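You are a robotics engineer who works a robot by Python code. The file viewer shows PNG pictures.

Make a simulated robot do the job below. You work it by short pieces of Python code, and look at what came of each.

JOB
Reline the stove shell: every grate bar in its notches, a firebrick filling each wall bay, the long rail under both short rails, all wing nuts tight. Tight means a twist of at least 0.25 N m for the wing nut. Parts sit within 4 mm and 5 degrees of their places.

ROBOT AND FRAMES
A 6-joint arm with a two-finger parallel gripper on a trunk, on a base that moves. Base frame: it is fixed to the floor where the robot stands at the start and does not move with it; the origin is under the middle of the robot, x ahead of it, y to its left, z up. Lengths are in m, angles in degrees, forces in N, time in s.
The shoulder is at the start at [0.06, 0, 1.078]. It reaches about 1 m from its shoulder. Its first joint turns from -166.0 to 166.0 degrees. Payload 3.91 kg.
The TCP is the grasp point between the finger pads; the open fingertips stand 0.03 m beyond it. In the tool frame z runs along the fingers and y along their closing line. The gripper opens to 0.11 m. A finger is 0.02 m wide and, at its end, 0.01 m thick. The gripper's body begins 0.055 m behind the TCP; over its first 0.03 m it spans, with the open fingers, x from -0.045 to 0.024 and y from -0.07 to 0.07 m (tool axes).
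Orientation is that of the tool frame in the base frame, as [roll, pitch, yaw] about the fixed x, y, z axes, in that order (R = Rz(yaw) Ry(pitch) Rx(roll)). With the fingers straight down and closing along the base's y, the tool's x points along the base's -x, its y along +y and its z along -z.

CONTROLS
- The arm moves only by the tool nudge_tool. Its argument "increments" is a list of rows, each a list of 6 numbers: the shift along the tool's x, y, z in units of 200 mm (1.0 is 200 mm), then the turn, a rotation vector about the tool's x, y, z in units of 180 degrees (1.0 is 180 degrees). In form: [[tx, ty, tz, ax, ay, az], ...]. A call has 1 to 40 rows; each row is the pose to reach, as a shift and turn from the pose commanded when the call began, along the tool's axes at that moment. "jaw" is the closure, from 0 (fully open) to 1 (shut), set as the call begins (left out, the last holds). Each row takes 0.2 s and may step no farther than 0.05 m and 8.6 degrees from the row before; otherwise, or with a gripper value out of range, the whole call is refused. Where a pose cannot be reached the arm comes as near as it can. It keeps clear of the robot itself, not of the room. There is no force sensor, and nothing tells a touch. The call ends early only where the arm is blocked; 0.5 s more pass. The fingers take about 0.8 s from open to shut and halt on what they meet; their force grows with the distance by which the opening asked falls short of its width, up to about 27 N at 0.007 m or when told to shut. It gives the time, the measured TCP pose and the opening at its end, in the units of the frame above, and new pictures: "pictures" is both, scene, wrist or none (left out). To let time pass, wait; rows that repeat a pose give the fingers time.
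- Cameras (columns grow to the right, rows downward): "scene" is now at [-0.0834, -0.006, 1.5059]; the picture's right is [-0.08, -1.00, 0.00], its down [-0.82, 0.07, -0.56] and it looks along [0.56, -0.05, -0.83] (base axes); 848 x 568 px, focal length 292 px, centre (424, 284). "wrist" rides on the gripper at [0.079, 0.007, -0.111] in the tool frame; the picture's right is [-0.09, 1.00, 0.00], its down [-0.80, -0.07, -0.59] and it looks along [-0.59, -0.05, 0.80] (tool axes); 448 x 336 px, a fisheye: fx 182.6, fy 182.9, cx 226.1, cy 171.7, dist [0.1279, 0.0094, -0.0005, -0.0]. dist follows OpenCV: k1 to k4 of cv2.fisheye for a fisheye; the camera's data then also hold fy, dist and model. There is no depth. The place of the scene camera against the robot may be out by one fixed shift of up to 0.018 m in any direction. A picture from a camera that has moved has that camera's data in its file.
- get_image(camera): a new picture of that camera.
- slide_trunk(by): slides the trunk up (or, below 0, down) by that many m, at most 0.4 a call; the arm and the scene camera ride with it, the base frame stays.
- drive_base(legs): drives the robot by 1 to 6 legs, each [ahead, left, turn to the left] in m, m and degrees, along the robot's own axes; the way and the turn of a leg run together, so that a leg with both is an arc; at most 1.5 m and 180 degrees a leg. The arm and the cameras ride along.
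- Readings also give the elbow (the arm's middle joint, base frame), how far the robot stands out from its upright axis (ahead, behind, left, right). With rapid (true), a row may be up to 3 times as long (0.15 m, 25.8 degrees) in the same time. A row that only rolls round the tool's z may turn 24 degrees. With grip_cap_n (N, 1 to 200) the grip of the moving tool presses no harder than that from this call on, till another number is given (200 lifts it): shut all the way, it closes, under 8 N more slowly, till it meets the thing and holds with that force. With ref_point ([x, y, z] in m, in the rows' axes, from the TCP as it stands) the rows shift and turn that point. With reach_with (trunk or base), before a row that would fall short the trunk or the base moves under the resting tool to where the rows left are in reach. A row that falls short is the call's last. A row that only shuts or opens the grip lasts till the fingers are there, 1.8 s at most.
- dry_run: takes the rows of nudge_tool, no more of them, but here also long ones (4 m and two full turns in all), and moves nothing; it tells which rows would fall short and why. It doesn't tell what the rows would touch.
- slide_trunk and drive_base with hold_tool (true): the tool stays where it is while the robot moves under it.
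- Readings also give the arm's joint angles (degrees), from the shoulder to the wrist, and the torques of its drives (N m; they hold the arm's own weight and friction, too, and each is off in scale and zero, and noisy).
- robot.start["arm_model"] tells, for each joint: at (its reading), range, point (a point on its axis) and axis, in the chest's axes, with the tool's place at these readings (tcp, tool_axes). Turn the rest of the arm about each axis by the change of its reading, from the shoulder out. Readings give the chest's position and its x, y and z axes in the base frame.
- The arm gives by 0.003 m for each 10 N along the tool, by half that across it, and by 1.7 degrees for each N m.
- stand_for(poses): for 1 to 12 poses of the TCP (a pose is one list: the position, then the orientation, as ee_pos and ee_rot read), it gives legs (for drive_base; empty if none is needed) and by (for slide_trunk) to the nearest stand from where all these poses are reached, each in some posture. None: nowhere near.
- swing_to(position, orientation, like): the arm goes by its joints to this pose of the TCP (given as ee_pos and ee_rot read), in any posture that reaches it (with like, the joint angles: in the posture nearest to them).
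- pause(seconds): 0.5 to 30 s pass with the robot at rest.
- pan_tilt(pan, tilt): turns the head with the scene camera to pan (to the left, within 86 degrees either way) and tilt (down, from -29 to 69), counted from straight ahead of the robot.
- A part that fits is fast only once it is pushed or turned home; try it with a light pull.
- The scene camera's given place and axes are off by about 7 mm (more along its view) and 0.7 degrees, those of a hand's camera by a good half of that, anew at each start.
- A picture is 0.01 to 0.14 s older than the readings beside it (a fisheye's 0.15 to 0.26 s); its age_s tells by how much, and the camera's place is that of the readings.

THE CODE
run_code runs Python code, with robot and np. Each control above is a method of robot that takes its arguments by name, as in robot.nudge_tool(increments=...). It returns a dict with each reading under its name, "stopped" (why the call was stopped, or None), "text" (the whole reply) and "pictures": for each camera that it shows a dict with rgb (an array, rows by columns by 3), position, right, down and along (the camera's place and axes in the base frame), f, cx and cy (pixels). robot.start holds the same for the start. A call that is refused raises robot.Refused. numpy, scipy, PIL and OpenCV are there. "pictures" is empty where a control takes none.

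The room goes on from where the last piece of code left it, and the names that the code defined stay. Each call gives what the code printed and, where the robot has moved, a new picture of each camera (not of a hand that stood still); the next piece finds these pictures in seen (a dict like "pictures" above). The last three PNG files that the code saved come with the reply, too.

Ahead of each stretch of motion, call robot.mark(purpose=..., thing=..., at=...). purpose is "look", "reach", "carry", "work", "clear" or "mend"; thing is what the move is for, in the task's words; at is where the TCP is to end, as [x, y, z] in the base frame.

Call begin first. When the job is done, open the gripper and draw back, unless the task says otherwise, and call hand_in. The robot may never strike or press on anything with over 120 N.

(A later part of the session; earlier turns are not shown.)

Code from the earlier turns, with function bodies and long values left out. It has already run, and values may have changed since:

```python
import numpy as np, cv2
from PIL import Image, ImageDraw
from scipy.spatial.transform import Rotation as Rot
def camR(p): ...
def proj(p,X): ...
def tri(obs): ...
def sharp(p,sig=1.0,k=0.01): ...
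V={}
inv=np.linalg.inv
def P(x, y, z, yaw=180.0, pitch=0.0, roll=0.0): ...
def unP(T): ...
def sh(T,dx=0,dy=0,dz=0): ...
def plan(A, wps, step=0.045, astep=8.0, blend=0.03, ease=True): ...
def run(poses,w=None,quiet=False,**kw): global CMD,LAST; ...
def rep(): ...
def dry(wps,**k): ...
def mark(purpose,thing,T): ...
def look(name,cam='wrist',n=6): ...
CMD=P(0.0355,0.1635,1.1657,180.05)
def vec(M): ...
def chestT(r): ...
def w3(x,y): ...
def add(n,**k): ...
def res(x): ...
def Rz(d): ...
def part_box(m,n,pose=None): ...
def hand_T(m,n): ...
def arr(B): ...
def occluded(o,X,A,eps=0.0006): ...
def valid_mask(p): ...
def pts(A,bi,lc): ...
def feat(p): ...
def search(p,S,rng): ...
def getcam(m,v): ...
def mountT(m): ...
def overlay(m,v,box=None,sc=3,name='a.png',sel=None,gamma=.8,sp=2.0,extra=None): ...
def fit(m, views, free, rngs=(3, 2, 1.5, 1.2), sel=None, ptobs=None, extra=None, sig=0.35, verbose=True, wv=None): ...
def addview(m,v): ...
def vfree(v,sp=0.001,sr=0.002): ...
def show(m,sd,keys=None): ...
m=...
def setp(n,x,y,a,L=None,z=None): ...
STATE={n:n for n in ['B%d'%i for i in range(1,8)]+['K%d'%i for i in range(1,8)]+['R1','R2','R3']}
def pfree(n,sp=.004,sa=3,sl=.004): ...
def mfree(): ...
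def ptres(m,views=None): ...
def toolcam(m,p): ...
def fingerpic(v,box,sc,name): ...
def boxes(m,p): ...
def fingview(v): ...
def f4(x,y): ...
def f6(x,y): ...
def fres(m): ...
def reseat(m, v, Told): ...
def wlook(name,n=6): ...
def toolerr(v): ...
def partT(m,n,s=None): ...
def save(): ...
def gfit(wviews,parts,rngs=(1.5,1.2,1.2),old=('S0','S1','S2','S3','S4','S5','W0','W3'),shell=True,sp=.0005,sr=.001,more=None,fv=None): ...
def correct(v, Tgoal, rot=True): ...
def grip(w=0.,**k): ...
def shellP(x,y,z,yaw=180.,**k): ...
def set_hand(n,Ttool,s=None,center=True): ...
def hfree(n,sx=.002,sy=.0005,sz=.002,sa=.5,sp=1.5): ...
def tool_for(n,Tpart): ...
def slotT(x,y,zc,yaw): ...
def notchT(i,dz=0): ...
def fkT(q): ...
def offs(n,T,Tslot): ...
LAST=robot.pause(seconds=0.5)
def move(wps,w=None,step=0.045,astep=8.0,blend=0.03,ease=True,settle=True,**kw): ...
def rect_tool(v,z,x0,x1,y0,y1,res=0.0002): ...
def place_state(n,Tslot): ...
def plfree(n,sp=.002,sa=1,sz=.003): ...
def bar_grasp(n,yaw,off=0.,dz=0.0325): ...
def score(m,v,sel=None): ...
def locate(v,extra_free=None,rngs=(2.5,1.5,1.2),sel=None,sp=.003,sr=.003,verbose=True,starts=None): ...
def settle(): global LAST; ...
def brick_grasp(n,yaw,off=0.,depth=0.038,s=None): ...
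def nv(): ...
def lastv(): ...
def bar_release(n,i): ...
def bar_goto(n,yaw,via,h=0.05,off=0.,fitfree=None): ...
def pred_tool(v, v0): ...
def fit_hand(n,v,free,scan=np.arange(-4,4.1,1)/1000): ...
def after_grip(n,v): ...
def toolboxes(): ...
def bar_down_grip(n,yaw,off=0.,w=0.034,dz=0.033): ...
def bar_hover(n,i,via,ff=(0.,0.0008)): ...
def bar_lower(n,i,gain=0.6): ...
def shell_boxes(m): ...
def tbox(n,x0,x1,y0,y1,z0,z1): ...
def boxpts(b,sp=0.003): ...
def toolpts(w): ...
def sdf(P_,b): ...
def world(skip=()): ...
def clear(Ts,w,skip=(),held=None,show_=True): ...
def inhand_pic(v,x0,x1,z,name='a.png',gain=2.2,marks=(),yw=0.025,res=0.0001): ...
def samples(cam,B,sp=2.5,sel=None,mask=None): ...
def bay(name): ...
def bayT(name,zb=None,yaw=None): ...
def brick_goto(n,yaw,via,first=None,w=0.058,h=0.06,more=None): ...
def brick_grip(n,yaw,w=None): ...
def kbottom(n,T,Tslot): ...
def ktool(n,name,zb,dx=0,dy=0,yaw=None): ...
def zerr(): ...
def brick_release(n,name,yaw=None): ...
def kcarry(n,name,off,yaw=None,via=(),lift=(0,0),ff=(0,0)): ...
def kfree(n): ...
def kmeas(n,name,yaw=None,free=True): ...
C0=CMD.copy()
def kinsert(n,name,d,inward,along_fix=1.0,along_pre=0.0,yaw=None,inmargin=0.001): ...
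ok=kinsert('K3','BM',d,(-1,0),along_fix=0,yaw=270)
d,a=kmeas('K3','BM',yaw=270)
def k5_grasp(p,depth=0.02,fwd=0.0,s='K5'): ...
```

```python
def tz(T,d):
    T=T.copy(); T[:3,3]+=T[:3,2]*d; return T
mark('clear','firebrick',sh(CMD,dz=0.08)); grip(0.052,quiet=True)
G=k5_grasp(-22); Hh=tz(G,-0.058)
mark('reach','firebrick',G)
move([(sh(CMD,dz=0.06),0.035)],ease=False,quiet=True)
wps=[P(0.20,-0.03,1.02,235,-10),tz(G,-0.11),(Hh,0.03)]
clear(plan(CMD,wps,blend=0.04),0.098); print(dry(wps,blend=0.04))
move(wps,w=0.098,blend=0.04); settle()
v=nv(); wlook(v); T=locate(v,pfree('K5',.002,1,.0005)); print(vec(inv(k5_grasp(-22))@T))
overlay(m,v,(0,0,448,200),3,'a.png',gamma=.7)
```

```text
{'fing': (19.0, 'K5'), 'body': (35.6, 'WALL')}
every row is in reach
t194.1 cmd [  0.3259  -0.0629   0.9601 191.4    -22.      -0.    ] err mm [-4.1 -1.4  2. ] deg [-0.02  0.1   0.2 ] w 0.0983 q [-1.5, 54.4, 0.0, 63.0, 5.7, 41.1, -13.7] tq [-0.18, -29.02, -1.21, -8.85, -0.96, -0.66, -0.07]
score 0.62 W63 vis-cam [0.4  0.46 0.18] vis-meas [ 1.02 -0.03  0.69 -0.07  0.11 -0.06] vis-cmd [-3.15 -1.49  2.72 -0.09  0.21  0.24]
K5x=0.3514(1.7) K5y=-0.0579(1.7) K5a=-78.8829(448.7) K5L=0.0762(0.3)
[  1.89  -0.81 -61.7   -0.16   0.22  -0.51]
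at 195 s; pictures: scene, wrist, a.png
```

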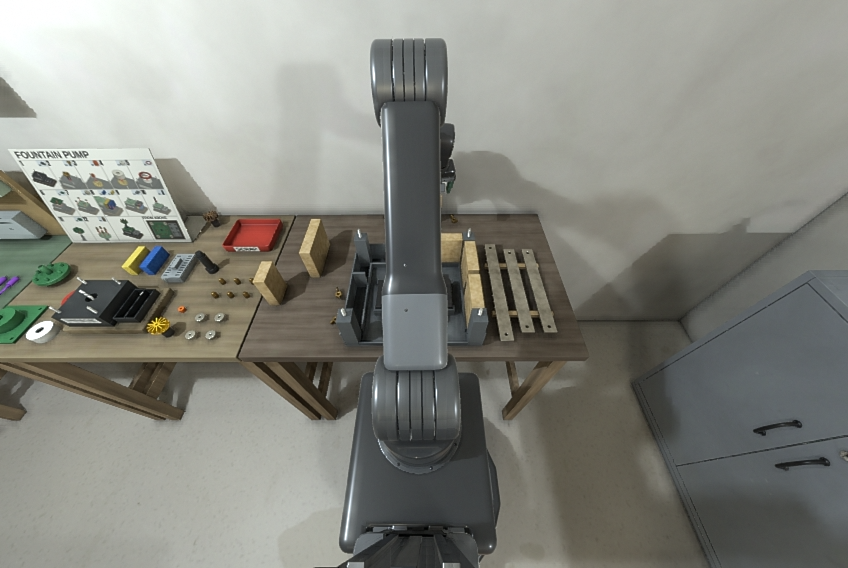

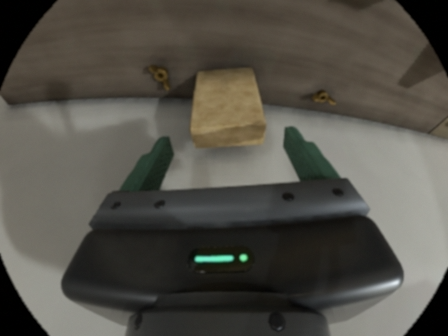

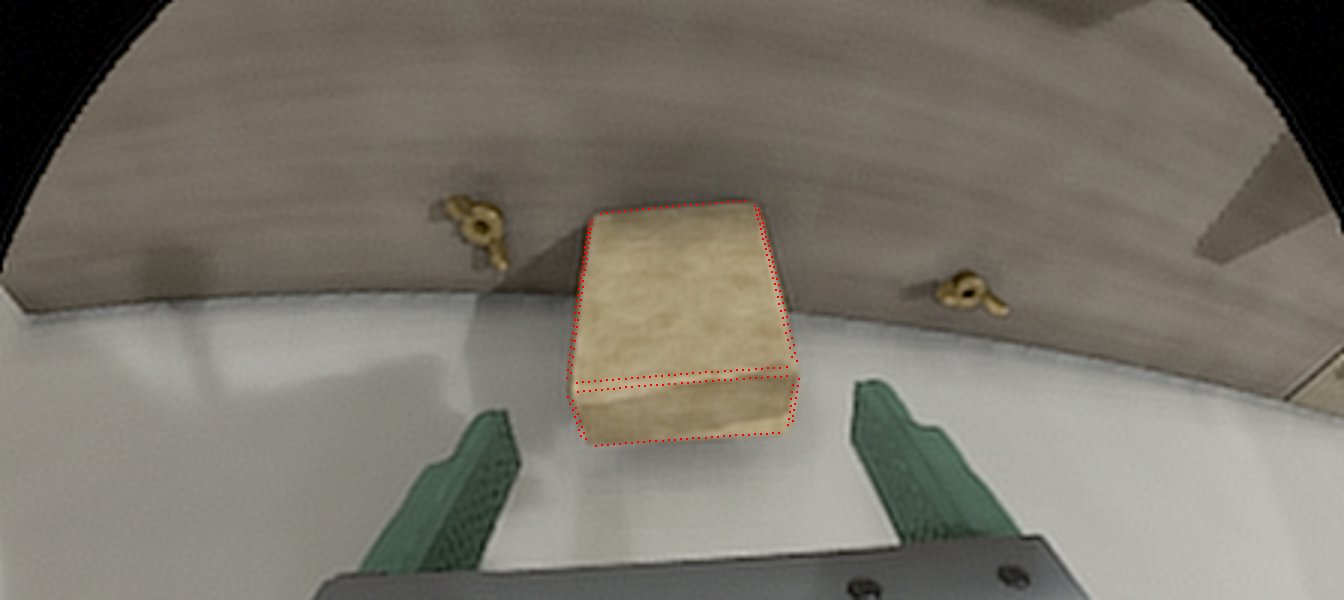

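```python
G=k5_grasp(-22); g=correct(lastv(),G,rot=False); g[:3,3]=0.7*g[:3,3]+0.3*G[:3,3]
move([(g,0.025)]); grip(0); zg=zerr()
v0=lastv(); v=nv(); s_=STATE.pop('K5'); wlook(v); Tg=pred_tool(v,v0); HK=inv(Tg)@partT(m,'K5','K5')
assert abs(LAST['grip_width']-0.076)<0.003
G0=CMD.copy(); D=sh(G0,dx=-0.078,dy=0.06)
mark('carry','firebrick',D)
move([(sh(G0,dz=0.018,dx=-0.005),0.012),(sh(D,dz=0.018),0.03),(sh(D,dz=-0.0015),0.008)],blend=0.015); settle(); print('lag',zg,zerr(),LAST['joint torques'])
v1=nv(); wlook(v1); T1=pred_tool(v1,v0); print(vec(T1@HK),m['z0']+m['kH']/2)
```

```text
t195.7 cmd [  0.3492  -0.0577   0.9044 191.1171 -22.      -0.    ] err mm [-3.1 -2.3  1.4] deg [-0.06  0.29 -0.02] w 0.0983 q [-1.9, 61.5, 0.0, 58.4, 5.4, 38.7, -12.8] tq [0.48, -30.97, -1.35, -8.47, -0.91, -0.71, -0.05]
t196.9 cmd [  0.3492  -0.0577   0.9044 191.1171 -22.      -0.    ] err mm [-3.  -1.3  2.2] deg [-0.22  0.16  0.01] w 0.0759 q [-2.0, 61.5, 0.0, 58.5, 5.2, 38.2, -12.6] tq [0.05, -30.3, -0.98, -8.89, -0.97, -0.57, 0.01]
t198.7 cmd [  0.2712   0.0023   0.9029 191.1171 -22.      -0.    ] err mm [-2.9 -2.9  4. ] deg [-0.24  0.26  0.01] w 0.0759 q [-8.2, 54.1, 0.0, 76.3, 1.9, 27.8, -4.6] tq [-0.2, -24.24, -0.85, -7.98, -0.56, -0.91, -0.17]
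lag 2.941259228114723 4.041755463340513 [-0.2, -24.64, -1.39, -7.92, -0.79, -0.81, 0.02]
[273.28  -0.12 858.28  -0.17   0.15 -78.86] 0.8587413622097173
at 199 s; pictures: scene, wrist
```

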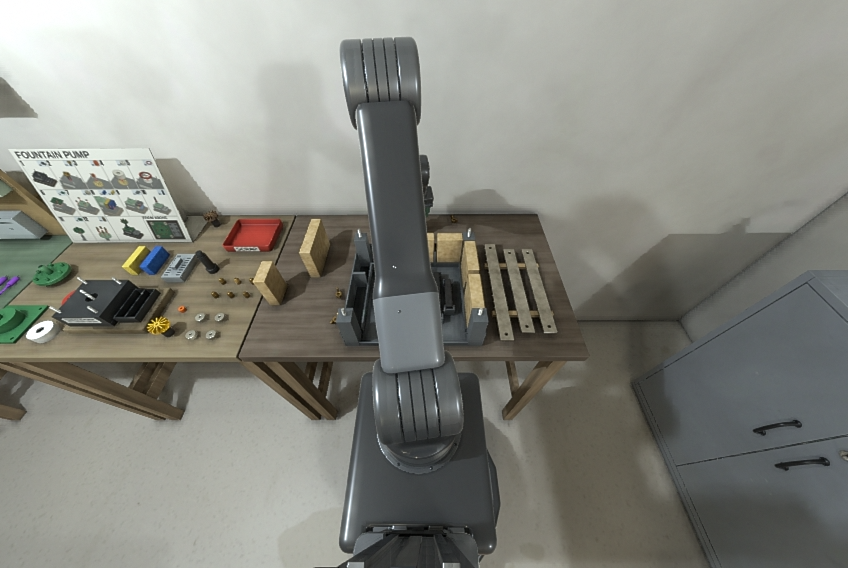

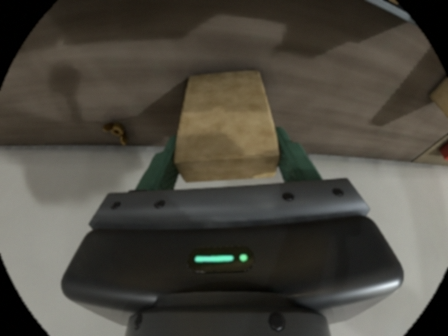

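```python
m['K5tx'],m['K5ty'],m['K5ta'],m['K5tz']=0.2733,-0.0001,-78.9,0.; STATE['K5']='K5t'; m['K5L']=0.076
mark('clear','firebrick',tz(CMD,-0.06)); grip(0.095,quiet=True)
move([(tz(CMD,-0.062),0.03)],ease=False,quiet=True)
G=brick_grasp('K5',281); mark('reach','firebrick',G)
wps=[P(0.26,-0.002,0.985,240,-8),sh(G,dz=0.06)]; clear(plan(CMD,wps,blend=0.03),0.095)
move(wps,w=0.054,blend=0.03); settle()
v=nv(); wlook(v); locate(v,{'K5tx':(None,.002),'K5ty':(None,.002),'K5ta':(None,1),**plfree('K3',.001,.3,.001),**plfree('K4',.001,.3,.001)})
overlay(m,v,(0,0,448,200),3,'a.png',gamma=.7)
```

```text
{'fing': (17.8, 'K5'), 'body': (49.0, 'WALL')}
t204.1 cmd [  0.2733  -0.0001   0.9672 281.1     -0.       0.    ] err mm [ 0.  -2.5  1.8] deg [ 0.1   0.02 -0.1 ] w 0.0538 q [-8.4, 55.5, 0.0, 57.7, 0.0, 66.6, -92.7] tq [0.15, -28.19, -1.21, -9.61, -1.15, -0.15, -0.08]
score 0.50 W66 vis-cam [-0.52  1.24 -0.15] vis-meas [-0.29  1.27 -0.33 -0.13 -0.08  0.05] vis-cmd [-0.15 -1.2   1.41 -0.05  0.04  0.05]
K5tx=0.2745(0.2) K5ty=-0.0006(0.3) K5ta=-78.8327(288.4) K3px=0.1407(0.4) K3py=-0.0085(0.2) K3pa=-89.5897(210.3) K3pz=0.0033(0.5) K4px=0.1402(0.7) K4py=-0.1131(0.2) K4pa=-89.8306(245.5) K4pz=0.0036(0.7)
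at 205 s; pictures: scene, wrist, a.png
```

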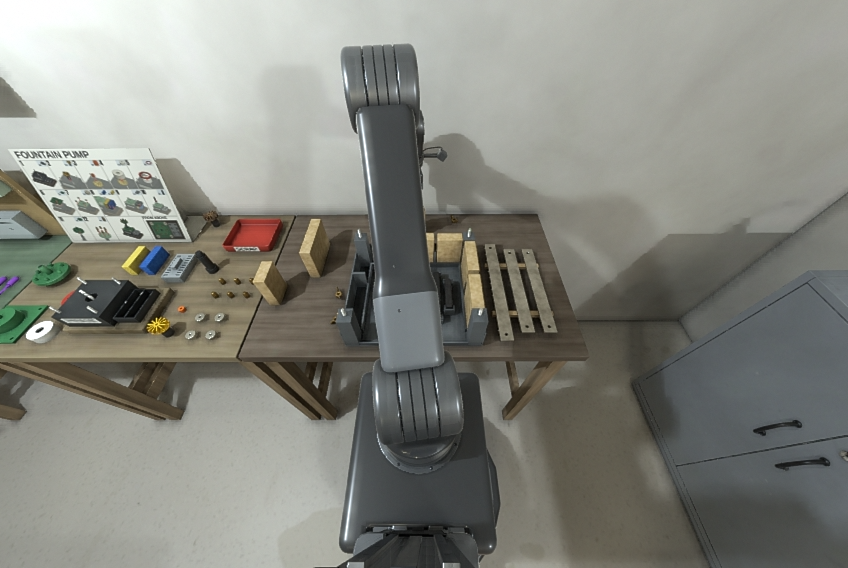

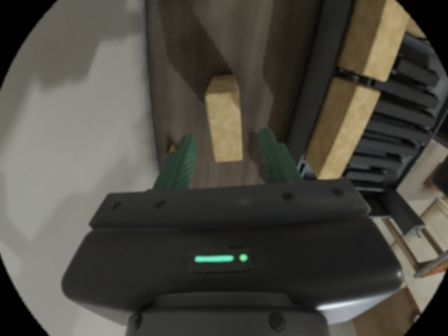

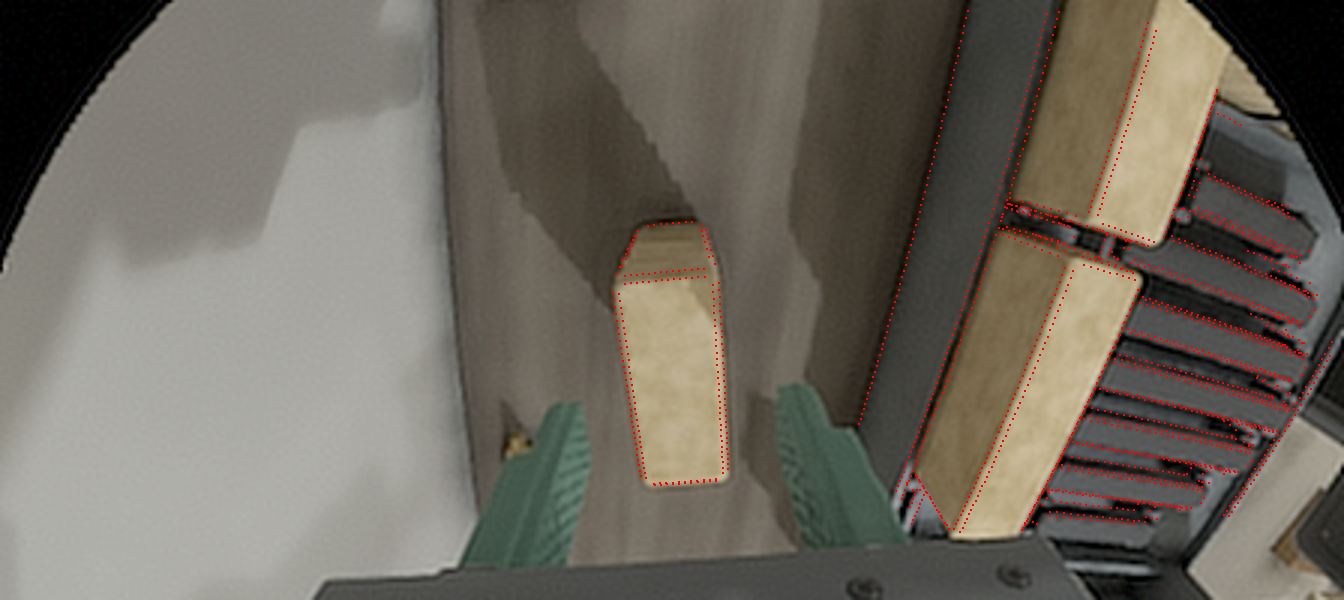

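```python
brick_grip('K5',281)
assert abs(LAST['grip_width']-0.032)<0.001
d,a=kcarry('K5','BL',(-0.001,-0.0045),yaw=270,ff=(0,0.002))
overlay(m,lastv(),(130,0,330,200),4,'a.png',gamma=.7); save()
```

```text
t205.7 cmd [  0.2747   0.0006   0.9058 281.1673  -0.       0.    ] err mm [ 1.1 -1.4  0.5] deg [ 0.08  0.12 -0.17] w 0.0538 q [-8.3, 60.7, 0.0, 58.5, 0.0, 60.7, -92.8] tq [0.14, -29.58, -1.07, -8.37, -1.06, -0.3, 0.0]
t206.8 cmd [  0.2747   0.0006   0.9058 281.1673  -0.       0.    ] err mm [ 0.6 -1.2  0.8] deg [ 0.08  0.12 -0.07] w 0.032 q [-8.3, 60.6, 0.0, 58.6, 0.0, 60.7, -92.8] tq [1.09, -30.28, -1.55, -8.82, -1.37, -0.1, -0.07]
W67 vis-cam [0.11 2.05 0.11] vis-meas [-0.37 -0.62  0.28 -0.12 -0.04 -0.01] vis-cmd [ 0.27 -1.84  1.12 -0.04  0.08 -0.08]
from map [ -0.73   0.    48.14 180.    -0.     0.05]
K5hx=-0.0007(0.2) K5hy=0.0002(0.1) K5hz=0.0486(0.4) K5ha=-0.0115(173.1) K5hp=-0.0032(47.9) K5hr=179.9300(121.7)
{'body': (47.6, 'WALL'), 'held': (3.7, 'post'), 'fing': (45.6, 'post')}
every row is in reach
t209.9 cmd [  0.1396   0.0922   0.9813 270.1077   0.0032   0.    ] err mm [ 0.4 -1.4  1.7] deg [-0.1  -0.1  -0.01] w 0.032 q [-20.5, 41.5, 0.0, 82.7, -0.1, 55.7, -69.6] tq [-0.68, -25.57, -1.2, -10.07, -1.3, -0.11, 0.04]
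score 0.55 W68 vis-cam [ 1.28  1.42 -0.61] vis-meas [ 1.6   0.31  0.54  0.17  0.06 -0.04] vis-cmd [ 1.43 -1.18  2.21  0.08 -0.04 -0.04]
K5hx=-0.0007(0.2) K5hy=0.0001(0.1) K5hz=0.0482(0.5) K5ha=-0.0206(201.1) K5hp=-0.0013(49.4) K5hr=180.0219(123.1)
K5 bottom-slot mm [ 0.4  -3.61 72.21] top [ 0.29 -3.76] deg [ 0.07 -0.06 -0.02]
at 210 s; pictures: scene, wrist, a.png
```

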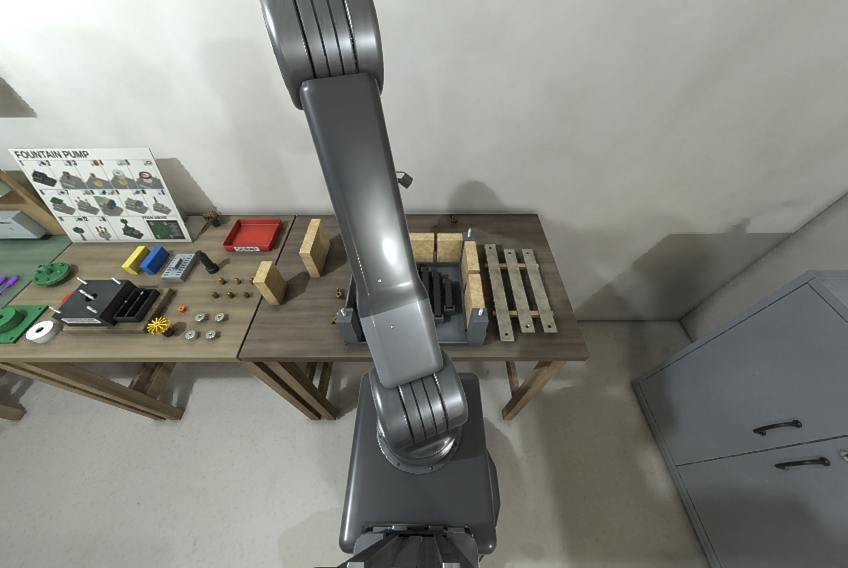

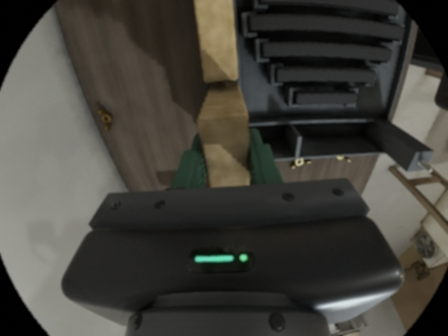

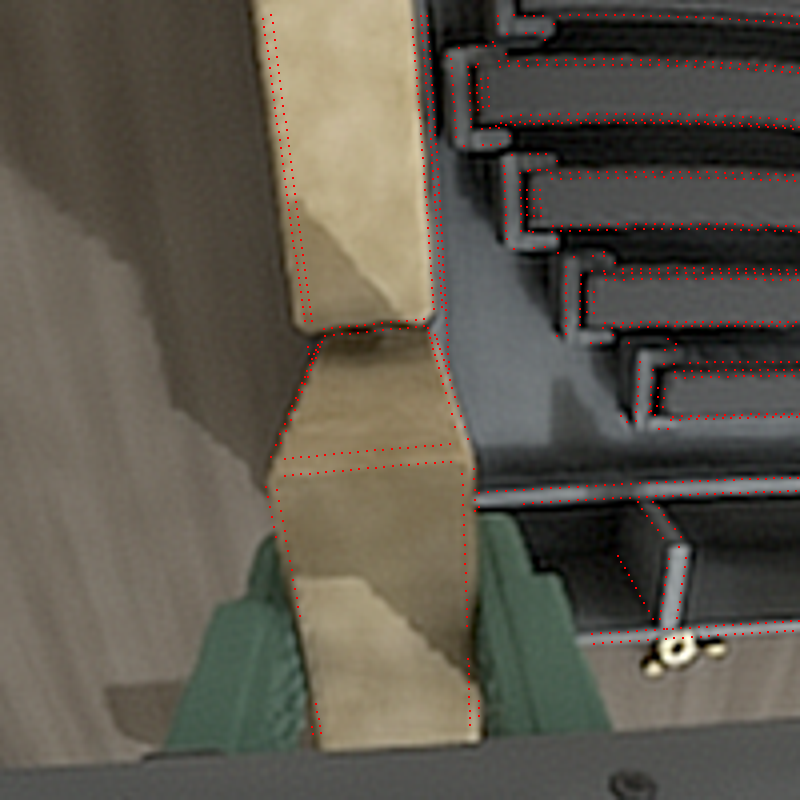

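```python
lib19=r'''
def gridloc(v,sel,rng=0.005,st=0.0005):
    for i in range(6): m[v+'e%d'%i]=0.
    p=V[v]; cam=getcam(m,v); B=boxes(m,cam); S=samples(cam,B,2.5,sel,valid_mask(p)); X=pts(arr(B),S['bi'],S['lc'])
    J=np.stack([((proj(cam,X-1e-4*np.eye(3)[k])-S['uv'])*S['n']).sum(1)/1e-4 for k in range(3)],1)
    f=feat(p); ds=np.arange(-16,16.01,.25); pr=0
    for k in(-1,0,1):
        q=(S['uv'][:,None]+ds[None,:,None]*S['n'][:,None]+k*S['t'][:,None]).astype(np.float32); pr=pr+cv2.remap(f,q[...,0],q[...,1],cv2.INTER_CUBIC)/3
    g=np.zeros(pr.shape[:2]); g[:,2:-2]=np.sqrt(((pr[:,4:]-pr[:,:-4])**2).mean(-1)); g=np.minimum(g,40)
    u,ii,cn=np.unique(S['eid'],return_inverse=True,return_counts=True); w=1/np.sqrt(1+cn[ii]/6.)
    a=np.arange(-rng,rng+1e-9,st); D=np.stack(np.meshgrid(a,a,a,indexing='ij'),-1).reshape(-1,3); sc_=np.zeros(len(D)); r=np.arange(len(J))
    for k in range(0,len(D),1000):
        j=np.clip(np.round((D[k:k+1000]@J.T+16)*4).astype(int),0,len(ds)-1); sc_[k:k+1000]=(g[r[None],j]*w).sum(1)/w.sum()
    sc_*=np.exp(-.5*(D**2).sum(1)/0.012**2); b=D[sc_.argmax()]; far=np.linalg.norm(D-b,axis=1)>0.0016
    return b,sc_.max(),sc_[far].max()
def locate(v,extra_free=None,rngs=(1.2,1.0,1.0),sel=None,sp=.003,sr=.0015,verbose=True):
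    hand=[n for n,s_ in V[v]['parts'].items() if s_=='hand']
    sel0=lambda n:(n not in hand) and (sel is None or sel(n))
    b,s1_,s2_=gridloc(v,sel0); e=np.r_[camR(V[v])@b,0,0,0]
    for i in range(6): m[v+'e%d'%i]=e[i]
    fit(m,[v],vfree(v,sp,sr),rngs=(1.2,1.0),sel=sel0,verbose=False)
    f=vfree(v,sp,sr); f.update(extra_free or {}); sd=fit(m,[v],f,rngs=(2.0,1.5,1.0) if extra_free else rngs,sel=sel,verbose=False)
    if verbose:
        print('grid',(b*1000).round(1),'%.1f/%.1f score %.2f'%(s1_,s2_,score(m,v)),end=' '); toolerr(v)
        if extra_free: show(m,sd,list(extra_free))
    return getcam(m,v)['toolT']
'''
open('lib18.py','w').write(lib19); exec(lib19)
for v in('W8','W12','W28','W47','W49','W52','W53','W56','W57','W60','W61','W62','W66','W68'): T=locate(v)
d,a=kbottom('K5',T,bayT('BL',yaw=270))
overlay(m,'W68',(130,0,330,200),4,'a.png',gamma=.7)
```

```text
grid [-0.  -0.  -0.5] 20.4/16.4 score 0.70 W8 vis-cam [ 0.1  -0.15 -0.52] vis-meas [ 0.69 -0.3   1.04 -0.05 -0.12 -0.01] vis-cmd [ 0.19 -1.33  2.22  0.05 -0.02 -0.01]
grid [ 0.5 -1.5 -1. ] 17.9/16.5 score 0.65 W12 vis-cam [ 0.5  -1.21 -0.71] vis-meas [ 1.08  0.15 -0.74  0.05  0.06  0.44] vis-cmd [ 1.31 -1.24 -1.34 -0.18 -0.11  0.24]
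grid [ 1.5  1.5 -1. ] 20.5/18.6 score 0.65 W28 vis-cam [ 1.71  1.46 -1.24] vis-meas [ 1.24  1.44  0.04  0.01  0.07 -0.02] vis-cmd [ 1.55  0.74 -0.26 -0.09 -0.03 -0.12]
grid [ 0.5  0.5 -0. ] 21.3/20.4 score 0.53 W47 vis-cam [0.46 0.3  0.31] vis-meas [ 0.6   0.67  0.5  -0.   -0.02  0.04] vis-cmd [-0.16 -1.99  1.29 -0.2   0.18 -0.17]
grid [-0.  2.  1.] 20.2/17.8 score 0.55 W49 vis-cam [-0.17  2.31  1.18] vis-meas [ 0.82  0.75  0.87 -0.01 -0.05  0.  ] vis-cmd [-0.91 -0.06  2.75 -0.21  0.14 -0.2 ]
grid [-0.   1.  -0.5] 20.7/19.5 score 0.57 W52 vis-cam [-0.07  1.46 -0.12] vis-meas [ 0.08  1.77  0.75 -0.03 -0.16  0.01] vis-cmd [-0.96 -1.3   4.09 -0.03  0.26  0.  ]
grid [-0.   0.5 -0.5] 18.4/16.7 score 0.52 W53 vis-cam [-0.33  0.59 -0.02] vis-meas [ 0.74  0.94  0.64 -0.08 -0.05 -0.1 ] vis-cmd [-0.21 -1.4   5.81 -0.08  0.47 -0.01]
grid [-1.  1. -1.] 20.2/19.7 score 0.54 W56 vis-cam [-1.04  1.14 -0.36] vis-meas [-1.49  0.61  0.06 -0.12 -0.18 -0.06] vis-cmd [-0.94  0.03  1.41 -0.21  0.12 -0.17]
grid [-1.   1.  -0.5] 17.8/17.2 score 0.47 W57 vis-cam [-0.96  1.05  0.12] vis-meas [-0.75 -0.34 -0.58  0.13 -0.12  0.03] vis-cmd [-1.62 -2.17  2.15 -0.05 -0.02  0.02]
grid [-0.5  1.  -0.5] 19.4/18.7 score 0.54 W60 vis-cam [-0.93  0.99 -0.35] vis-meas [-0.79  1.57  0.36  0.02 -0.21 -0.12] vis-cmd [-1.3   0.45  2.73 -0.    0.19 -0.03]
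grid [-0.   1.5 -1. ] 19.2/18.5 score 0.54 W61 vis-cam [-0.43  1.56 -1.23] vis-meas [-0.14  0.69 -1.3   0.01 -0.2  -0.09] vis-cmd [-1.31 -0.63  1.88 -0.02  0.2  -0.  ]
grid [-0.  1. -0.] 17.0/16.2 score 0.51 W62 vis-cam [-0.03  0.92 -0.09] vis-meas [ 1.4   1.19  0.18  0.   -0.06 -0.08] vis-cmd [-0.03 -1.18  3.71 -0.12  0.34  0.12]
grid [-0.5  1.   0.5] 18.4/17.8 score 0.50 W66 vis-cam [-0.74  1.01 -0.  ] vis-meas [-0.51  1.04 -0.17 -0.1  -0.16 -0.01] vis-cmd [-0.37 -1.44  1.56 -0.02 -0.04 -0.01]
grid [ 1.  2. -1.] 18.9/18.4 score 0.55 W68 vis-cam [ 1.31  1.65 -0.64] vis-meas [ 1.63  0.53  0.51  0.08  0.07 -0.04] vis-cmd [ 1.47 -0.96  2.18 -0.01 -0.03 -0.05]
K5 bottom-slot mm [ 0.43 -3.55 72.18] top [ 0.32 -3.52] deg [-0.01 -0.05 -0.03]
at 210 s; pictures: a.png
```

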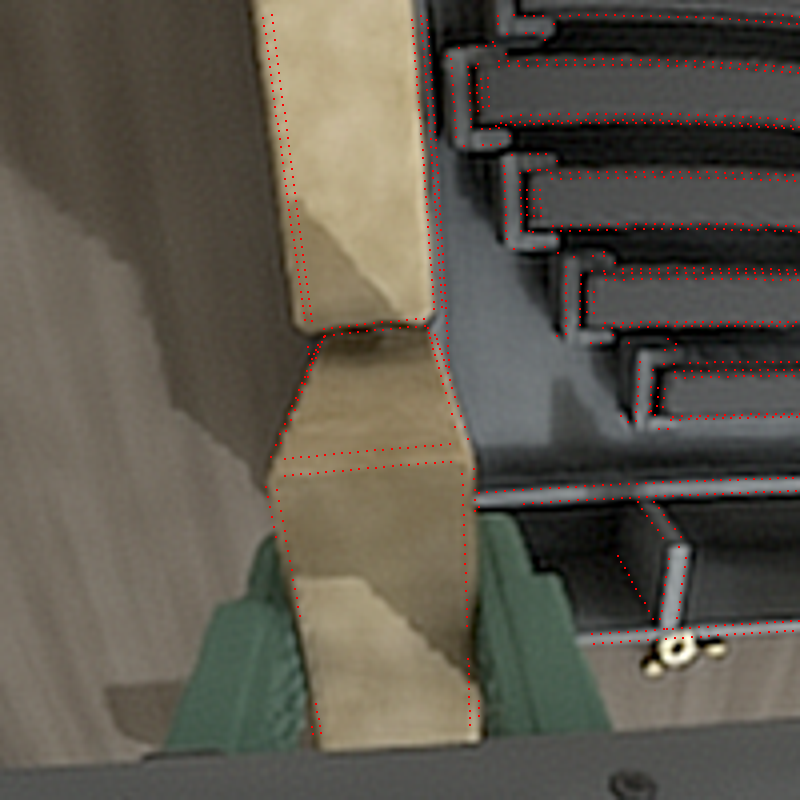

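```python
m['K3px']+=0.0012
ok=kinsert('K5','BL',d,(-1,0),along_pre=-0.0002,yaw=270,inmargin=0.0015); print(ok)
d,a=kmeas('K5','BL',yaw=270); save()
```

```text
t211.8 cmd [  0.1376   0.0955   0.9641 270.1077   0.0032   0.    ] err mm [ 0.3 -1.   2.4] deg [-0.1  -0.   -0.01] w 0.032 q [-21.0, 43.1, 0.0, 83.4, -0.1, 53.4, -69.0] tq [0.15, -26.63, -1.49, -9.25, -1.21, -0.07, 0.01]
lag 1.8 2.1
t213.3 cmd [  0.1406   0.0955   0.9196 270.1077   0.0032   0.    ] err mm [ 0.2 -1.6  0.7] deg [-0.1  -0.   -0.01] w 0.032 q [-20.8, 47.6, 0.0, 84.3, -0.1, 47.9, -69.2] tq [-0.19, -27.95, -0.79, -8.37, -1.2, -0.13, -0.02]
lag 1.3
t214.1 cmd [  0.1403   0.0955   0.9071 270.1077   0.0032   0.    ] err mm [ 0.  -0.9  4.4] deg [ 0.   -0.1  -0.01] w 0.032 q [-20.9, 48.7, 0.0, 84.3, 0.0, 46.7, -69.3] tq [0.48, -23.85, -1.26, -6.54, -0.92, -0.14, -0.05]
lag 4.3
True
grid [ 0.5  0.5 -0.5] 18.4/17.4 score 0.52 W69 vis-cam [ 0.51  0.33 -0.35] vis-meas [ 0.2   0.63 -0.83 -0.05  0.02 -0.08] vis-cmd [ 0.3  -0.34  3.52 -0.04 -0.08 -0.09]
K5hx=0.0002(0.1)
tq [0.68, -23.59, -1.31, -6.17, -0.94, -0.15, -0.09]
K5 bottom-slot mm [ 0.1  -0.56 -0.66] top [-0.1  -0.47] deg [-0.05 -0.1  -0.06]
at 215 s; pictures: scene, wrist
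```

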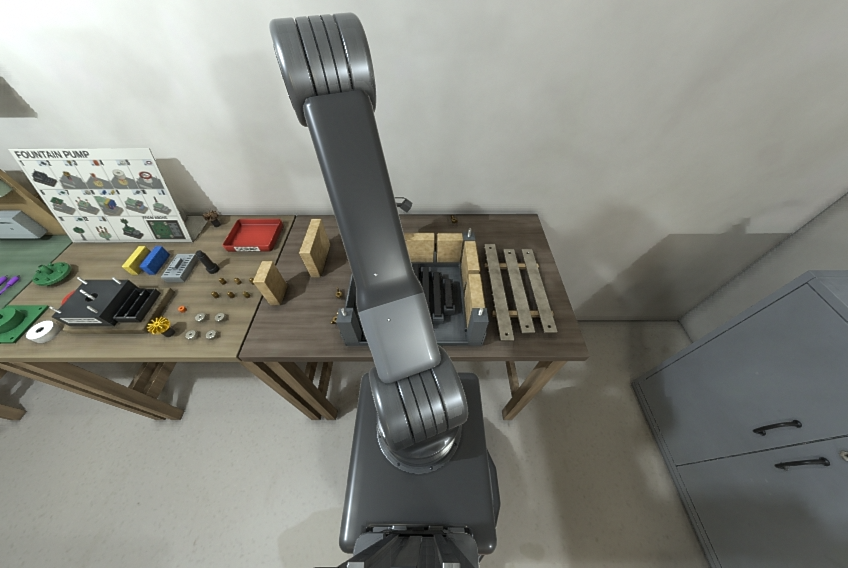

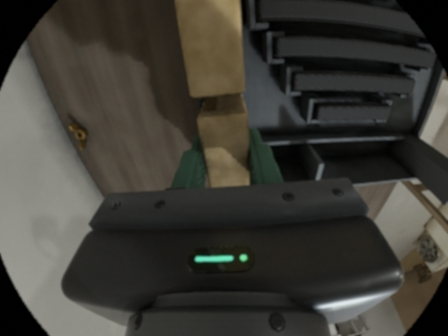

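```python
NP={'N1':np.array([0.0104,0.2213,0.81]),'N2':np.array([-0.0786,0.2107,0.81]),'N3':np.array([0.346,-0.145,0.81]),'N4':np.array([0.355,0.08,0.81])}
def virt(v,X,half=0.03,n=280,cam=None,gain=None):
    # virtual pinhole view of point X from the camera of picture v, world z up
    c=cam or getcam(m,v); o=np.array(c['position']); d=X-o; L=np.linalg.norm(d); d/=L
    r=np.cross(d,[0,0,1.]); r/=np.linalg.norm(r); u=np.cross(r,d); a=np.linspace(-half,half,n); A,Bm=np.meshgrid(a,-a)
    uv=proj(c,X+A[...,None]*r+Bm[...,None]*u).astype(np.float32); im=cv2.remap(sharp(V[v],1.1,.003)['f32'],uv[...,0],uv[...,1],cv2.INTER_CUBIC)
    im=np.clip(im*(gain or 230/np.percentile(im,99.7)),0,255).astype(np.uint8)
    def pr(Q):
        q=np.asarray(Q)-o; q=o+q*(L/(q@d))[...,None]-X; return np.stack([(q@r+half)/(2*half)*(n-1),(half-q@u)/(2*half)*(n-1)],-1)
    return Image.fromarray(im),pr,np.degrees(np.arccos(-d[2]))
def sheet(ims,name,cols=5):
    w,h=ims[0].size; S_=Image.new('RGB',(w*cols,h*((len(ims)+cols-1)//cols)))
    for i,im in enumerate(ims): S_.paste(im,((i%cols)*w,(i//cols)*h))
    S_.save(name)
ims=[]
for v,n in [('W13','N1'),('W13','N2'),('W20','N2'),('W21','N2'),('W24','N2'),('W24','N1'),('W25','N1'),('W25','N2'),('W42','N3'),('W41','N3'),('W63','N3'),('W64','N3'),('W58','N4'),('W63','N4'),('W69','N4')]:
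    im,pr,ang=virt(v,NP[n]); ImageDraw.Draw(im).text((2,2),'%s %s %.0f'%(v,n,ang),fill=(0,255,255)); ims.append(im)
sheet(ims,'a.png')
```

```text
at 215 s; pictures: a.png
```

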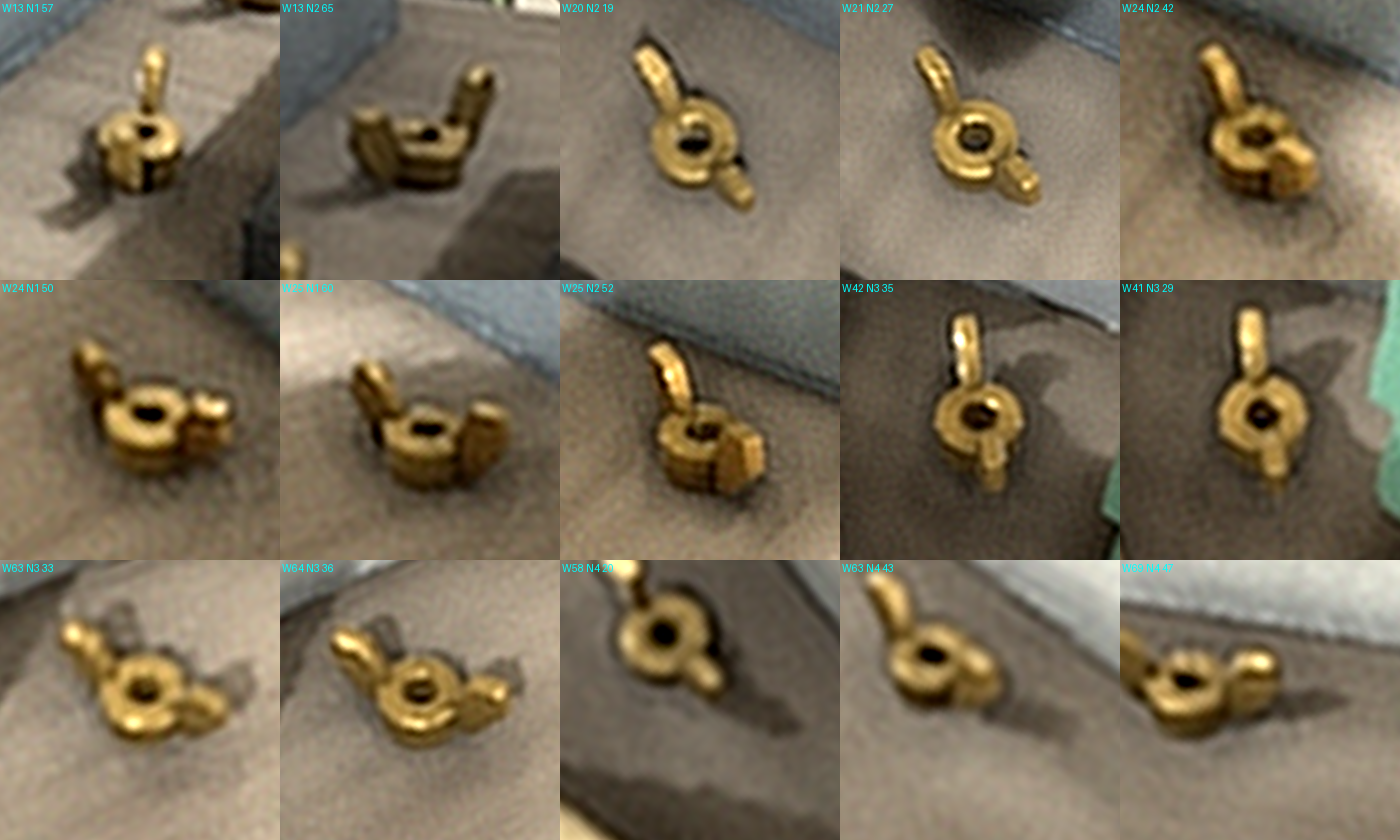

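```python
def unvirt(v,X,px,half=0.03,n=280):
    c=getcam(m,v); o=np.array(c['position']); d=X-o; d/=np.linalg.norm(d); r=np.cross(d,[0,0,1.]); r/=np.linalg.norm(r); u=np.cross(r,d)
    return (c,*proj(c,X+(px[0]/(n-1)*2*half-half)*r+(half-px[1]/(n-1)*2*half)*u))
D={'N1':[{'W13':(147,132),'W24':(149,134),'W25':(148,149)},{'W13':(155,52),'W24':(88,68),'W25':(88,88)},{'W13':(124,135),'W24':(215,125),'W25':(208,130)}],
'N2':[{'W13':(150,134),'W20':(134,138),'W21':(135,136),'W24':(137,135),'W25':(142,150)},{'W13':(90,115),'W20':(85,52),'W21':(85,52),'W24':(93,50),'W25':(102,68)},{'W13':(200,70),'W20':(183,195),'W21':(188,190),'W24':(180,150),'W25':(188,158)}],
'N3':[{'W42':(141,133),'W41':(143,132),'W63':(143,128),'W64':(140,130)},{'W42':(124,38),'W41':(130,32),'W63':(72,68),'W64':(62,75)},{'W42':(153,178),'W41':(156,185),'W63':(215,140),'W64':(218,125)}],
'N4':[{'W58':(104,74),'W63':(92,94),'W69':(67,120)},{'W58':(60,-5),'W63':(37,17)},{'W58':(148,122),'W63':(140,95),'W69':(135,95)}]}
for n,L in D.items():
    Q=[tri([unvirt(v,NP[n],px) for v,px in d.items()]) for d in L]
    w=Q[1][0]-Q[2][0]; print(n,[(q[0]-[0,0,m['z0']]).round(4) for q in Q],[max(q[1]) for q in Q],'span %.4f'%np.linalg.norm(w),'ang %.1f'%(np.degrees(np.arctan2(w[1],w[0]))%180))
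```

```text
N1 [array([0.0078, 0.2211, 0.0083]), array([0.0132, 0.2301, 0.0279]), array([0.0038, 0.2093, 0.0068])] [0.002, 0.0057, 0.0061] span 0.0311 ang 65.8
N2 [array([-0.0787,  0.2118,  0.0087]), array([-0.0625,  0.2044,  0.0193]), array([-0.0945,  0.219 ,  0.0183])] [0.0027, 0.0027, 0.0027] span 0.0352 ang 155.5
N3 [array([ 0.3462, -0.1456,  0.0107]), array([ 0.3607, -0.1357,  0.0214]), array([ 0.3314, -0.1547,  0.0209])] [0.0005, 0.0011, 0.001] span 0.0350 ang 33.0
N4 [array([0.3568, 0.0971, 0.0077]), array([0.3568, 0.1146, 0.0182]), array([0.356 , 0.0803, 0.0196])] [0.0007, 0.0012, 0.0016] span 0.0344 ang 88.7
at 215 s; pictures: none, as the robot has not moved
```

```python
lib20=r'''
NG=dict(r=0.0095,h=0.009,rh=0.004,t=0.0055,wing=[(0.0085,0.001),(0.012,0.002),(0.0195,0.015),(0.0195,0.020),(0.0165,0.022),(0.0125,0.019),(0.0085,0.009)])
def nut_pieces(T):
    a=np.linspace(0,2*np.pi,24,endpoint=False); c=np.stack([np.cos(a),np.sin(a),0*a],1)
    hub=np.r_[c*NG['r'],c*NG['r']+[0,0,NG['h']]]; hole=c*NG['rh']+[0,0,NG['h']]
    W=[np.array([[s*r,t*NG['t']/2,z] for r,z in NG['wing'] for t in(-1,1)]) for s in(-1,1)]
    f=lambda Q:Q@T[:3,:3].T+T[:3,3]
    return f(hub),f(hole),[f(w) for w in W]
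def nutT(x,y,z,a):
    T=np.eye(4); T[:3,:3]=Rz(a); T[:3,3]=[x,y,z]; return T
def nut_draw(im,pr,T,col=(0,255,255)):
    d=ImageDraw.Draw(im); hub,hole,W=nut_pieces(T)
    for Q in [hub,hole]+W:
        h=cv2.convexHull(pr(Q).astype(np.float32))[:,0]; d.line([tuple(p) for p in h]+[tuple(h[0])],fill=col)
def nut_mask(pr,T,n):
    im=np.zeros((n,n),np.uint8); hub,hole,W=nut_pieces(T)
    def fill(Q,val): cv2.fillConvexPoly(im,np.round(cv2.convexHull(pr(Q).astype(np.float32))[:,0]*16).astype(np.int32),val,cv2.LINE_AA,4)
    fill(hub,255); fill(hole,0)
    for w in W: fill(w,255)
    return im.astype(np.float32)/255
def nut_fit(v,T0,free=(0,1,5),cam=None,half=0.032,n=200,name=None,scan=False):
    from scipy.optimize import minimize
    X=T0[:3,3]+T0[:3,2]*0.01; im,pr,_=virt(v,X,half,n,cam=cam); a=np.array(im).astype(np.float32)
    R,G,B=a[...,0],a[...,1],a[...,2]; y=np.clip(((np.minimum(R,G*1.25)-B)/(R+B+40)-0.13)/0.12,0,1); ok=~((G>R*1.05+3)&(G>B))
    def mk(x):
        d=np.zeros(6); d[list(free)]=x; T=T0.copy(); T[:3,3]+=d[:3]/1000; T[:3,:3]=T0[:3,:3]@Rot.from_rotvec(d[3:]*3,degrees=True).as_matrix(); return T
    def cost(x): return float((((cv2.GaussianBlur(nut_mask(pr,mk(x),n),(0,0),2.0)-y)*ok)**2).mean())
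    st=[np.zeros(len(free))]
    if scan: st=sorted([np.array([dx,dy,a_]) for dx in(-4,0,4) for dy in(-4,0,4) for a_ in np.arange(-30,30,5.)],key=cost)[:3]
    o=min((minimize(cost,s,method='Nelder-Mead',options=dict(initial_simplex=s+np.r_[np.zeros((1,len(free))),np.eye(len(free))*1.5],xatol=.02,fatol=1e-7)) for s in st),key=lambda o:o.fun)
    T=mk(o.x); big,pr2,_=virt(v,X,half,420,cam=cam); nut_draw(big,pr2,T)
    if name: big.save(name)
    return T,big,o.fun
def virt(v,X,half=0.03,n=280,cam=None,gain=None):
    c=cam or getcam(m,v); o=np.array(c['position']); d=X-o; L=np.linalg.norm(d); d/=L
    r=np.cross(d,[0,0,1.]); r/=np.linalg.norm(r); u=np.cross(r,d); a=np.linspace(-half,half,n); A,Bm=np.meshgrid(a,-a)
    uv=proj(c,X+A[...,None]*r+Bm[...,None]*u).astype(np.float32); im=cv2.remap(sharp(V[v],1.1,.003)['f32'],uv[...,0],uv[...,1],cv2.INTER_CUBIC)
    im=np.clip(im*(gain or 230/np.percentile(im,99.7)),0,255).astype(np.uint8)
    def pr(Q):
        q=np.asarray(Q)-o; q=o+q*(L/(q@d))[...,None]-X; return np.stack([(q@r+half)/(2*half)*(n-1),(half-q@u)/(2*half)*(n-1)],-1)
    return Image.fromarray(im),pr,np.degrees(np.arccos(-d[2]))
def sheet(ims,name,cols=5):
    w,h=ims[0].size; S_=Image.new('RGB',(w*cols,h*((len(ims)+cols-1)//cols)))
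    for i,im in enumerate(ims): S_.paste(im,((i%cols)*w,(i//cols)*h))
    S_.save(name)
def yawof(T): return np.degrees(np.arctan2(T[1,0],T[0,0]))
'''
open('lib19.py','w').write(lib20); exec(lib20)
NUT={'N1':nutT(0.009,0.2212,m['z0'],20),'N2':nutT(-0.0787,0.2118,m['z0'],-24.5),'N3':nutT(0.3462,-0.1456,m['z0'],33),'N4':nutT(0.3568,0.0971,m['z0'],88.7)}
ims=[]
for v,n in[('W5','N1'),('W24','N1'),('W20','N2')]:
    T,im,c=nut_fit(v,NUT[n],scan=True); print(v,n,T[:3,3],yawof(T),c); ims.append(im)
    if v!='W24': NUT[n]=T
sheet(ims,'a.png',3)
def nut_grasp(n,yaw=None,near=180,dz=0.032):
    a=yawof(NUT[n]); a=a+180*np.round((near-a)/180); return P(*NUT[n][:2,3],m['z0']+dz,a if yaw is None else yaw)
place_state('K5',bayT('BL',yaw=270))
G=nut_grasp('N1'); print(unP(G)); clear([G,sh(G,dz=.03)],0.036); clear([P(-0.012,0.275,G[2,3],190)],0.036)
for y in(170,175,180,185): clear(nut_grasp('N2',y),0.036)
```

```text
W5 N1 [0.0104 0.2192 0.8023] 14.340424037239295 0.043350670486688614
W24 N1 [0.0085 0.2196 0.8023] 20.80233450116887 0.07857812196016312
W20 N2 [-0.0772  0.211   0.8023] -26.29298260006472 0.011530034244060516
[  0.0104   0.2192   0.8343 194.3404  -0.       0.    ]
{'body': (18.8, 'wall'), 'cam': (36.0, 'post'), 'fing': (11.3, 'wall')}
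{'body': (33.5, 'K2')}
{'body': (1.3, 'post'), 'cam': (36.3, 'post'), 'wrist': (20.8, 'post'), 'fing': (3.4, 'wall')}
{'body': (7.0, 'post'), 'cam': (33.5, 'post'), 'wrist': (20.7, 'post'), 'fing': (3.9, 'wall')}
{'body': (13.0, 'post'), 'cam': (30.3, 'post'), 'wrist': (20.7, 'post'), 'fing': (4.6, 'wall')}
{'body': (16.6, 'post'), 'cam': (23.6, 'post'), 'wrist': (20.9, 'post'), 'fing': (3.9, 'wall')}
at 215 s; pictures: a.png
```

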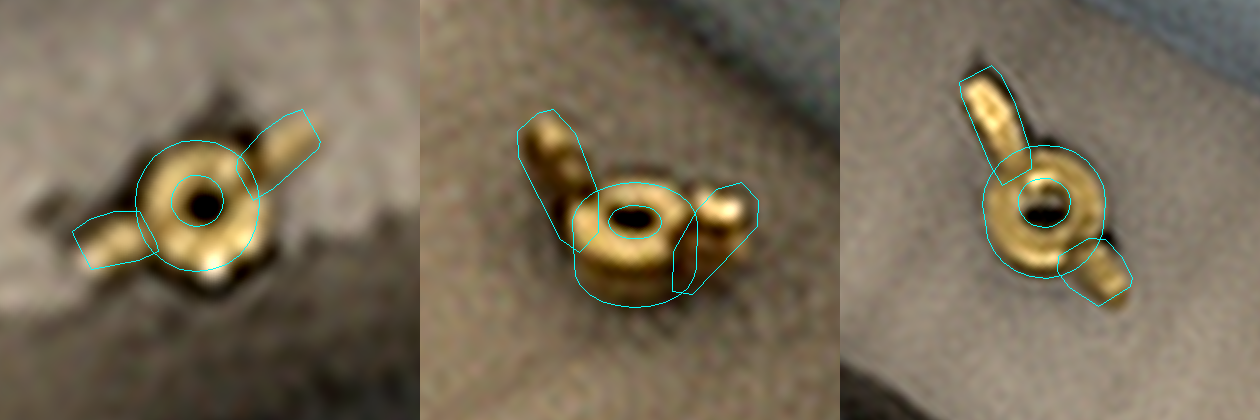

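```python
NUT['N1']=nutT(0.0095,0.2195,m['z0'],17)
mark('clear','firebrick',sh(CMD,dz=0.08)); grip(0.05,quiet=True)
G=nut_grasp('N1'); mark('reach','wing nut',G); Hh=sh(G,dz=0.04,dy=0.001)
move([(sh(CMD,dz=0.055),0.035)],ease=False,quiet=True)
wps=[sh(CMD,dz=0.05),sh(G,dz=0.17),(Hh,0.035)]; clear(plan(CMD,wps,blend=0.05),0.034)
move(wps,w=0.032,blend=0.05); settle()
v=nv(); wlook(v); T=locate(v)
NUT['N1'],im,c=nut_fit(v,NUT['N1'],name='a.png'); print(NUT['N1'][:3,3],yawof(NUT['N1']),c); print(vec(inv(nut_grasp('N1'))@T))
```

```text
{'fing': (13.6, 'wall'), 'body': (43.5, 'K1')}
t220.3 cmd [  0.0095   0.2205   0.8743 197.      -0.       0.    ] err mm [ 0.1 -0.9  0.3] deg [ 0.07  0.12 -0.  ] w 0.0319 q [-41.4, 47.7, 0.0, 97.5, 0.3, 34.8, 24.1] tq [0.37, -22.89, -1.59, -5.09, -0.65, -0.25, -0.03]
grid [ 2.  -0.5 -1. ] 12.8/11.5 score 0.56 W70 vis-cam [ 2.46 -0.7  -0.9 ] vis-meas [ 2.18 -0.53 -1.05  0.12  0.14  0.  ] vis-cmd [ 2.25 -1.44 -0.76  0.19  0.26  0.  ]
[0.0101 0.2193 0.8023] 15.842215701231833 0.018332675099372864
[ -1.49  -0.67 -39.24  -0.25   0.2   -1.16]
at 221 s; pictures: scene, wrist, a.png
```

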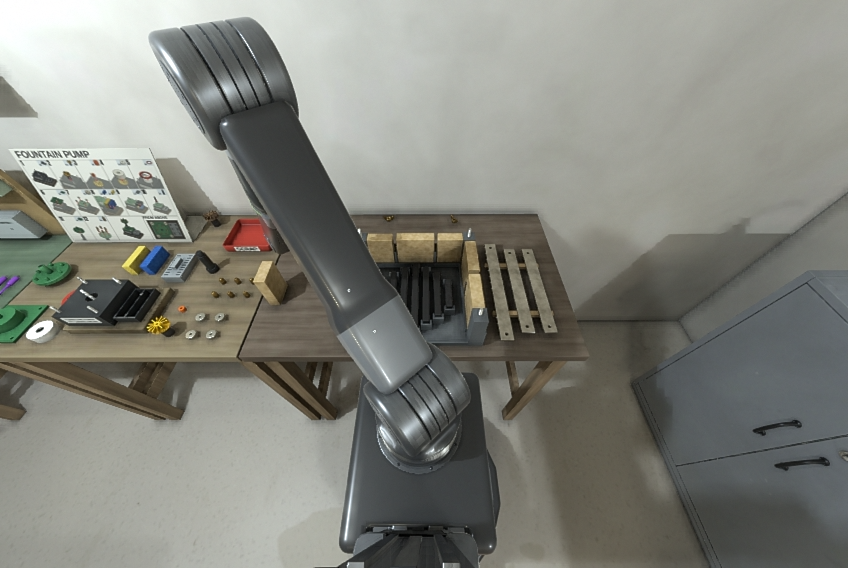

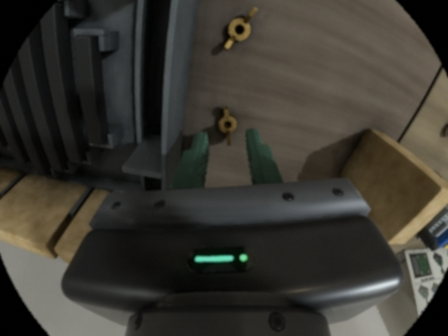

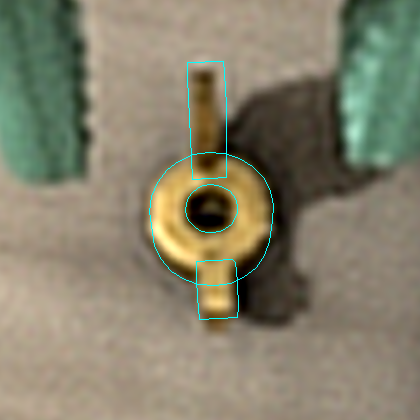

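```python
G=nut_grasp('N1',dz=0.0315); g=correct(lastv(),G,rot=False)
move([(g,0.016)]); grip(0)
v0=lastv(); v=nv(); wlook(v); T=pred_tool(v,v0); reseat(m,v,T@mountT(m)); print('tip over table mm',(T[2,3]-0.03-m['z0'])*1000)
Tn,im,c=nut_fit(v,NUT['N1'],name='a.png'); HN=inv(T)@Tn; print(vec(HN),c)
assert 0.015<LAST['grip_width']<0.022
G0=CMD.copy(); D=P(-0.012,0.276,G0[2,3],190)
mark('carry','wing nut',D)
move([(sh(G0,dz=0.014),0.012),(sh(D,dz=0.014),0.025),(sh(D,dz=-0.0003),0.007)],blend=0.01); settle(); print(zerr())
v1=nv(); wlook(v1); T1=pred_tool(v1,v0); print('tip over table mm',(T1[2,3]-0.03-m['z0'])*1000,LAST['joint torques'])
```

```text
t221.9 cmd [  0.0079   0.2207   0.8346 195.8422  -0.      -0.    ] err mm [-0.4 -1.   1.9] deg [-0.2   0.36 -0.14] w 0.0319 q [-41.7, 52.6, 0.0, 97.3, 0.2, 30.3, 25.8] tq [-0.3, -23.62, -1.33, -4.26, -0.7, -0.21, 0.02]
t222.7 cmd [  0.0079   0.2207   0.8346 195.8422  -0.      -0.    ] err mm [-0.1 -1.   2. ] deg [-0.1  -0.03 -0.14] w 0.0167 q [-41.8, 52.5, 0.0, 97.6, -0.4, 29.8, 26.5] tq [0.28, -23.4, -1.37, -4.46, -0.71, -0.13, 0.05]
tip over table mm 3.5478333898295578
[  0.6   -0.13  33.55  -0.36 179.98  -0.08] 0.017949340865015984
t224.1 cmd [ -0.012    0.276    0.8343 190.      -0.       0.    ] err mm [ 1.4 -2.   1.6] deg [ 0.1   0.02 -0.1 ] w 0.0169 q [-48.3, 53.5, 0.0, 94.4, 0.2, 31.8, 38.2] tq [-0.74, -21.84, -1.14, -4.85, -0.55, -0.29, 0.1]
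1.9003588186928821
tip over table mm 3.2160006783066297 [-0.45, -22.62, -1.3, -4.58, -0.46, -0.25, -0.02]
at 225 s; pictures: scene, wrist, a.png
```

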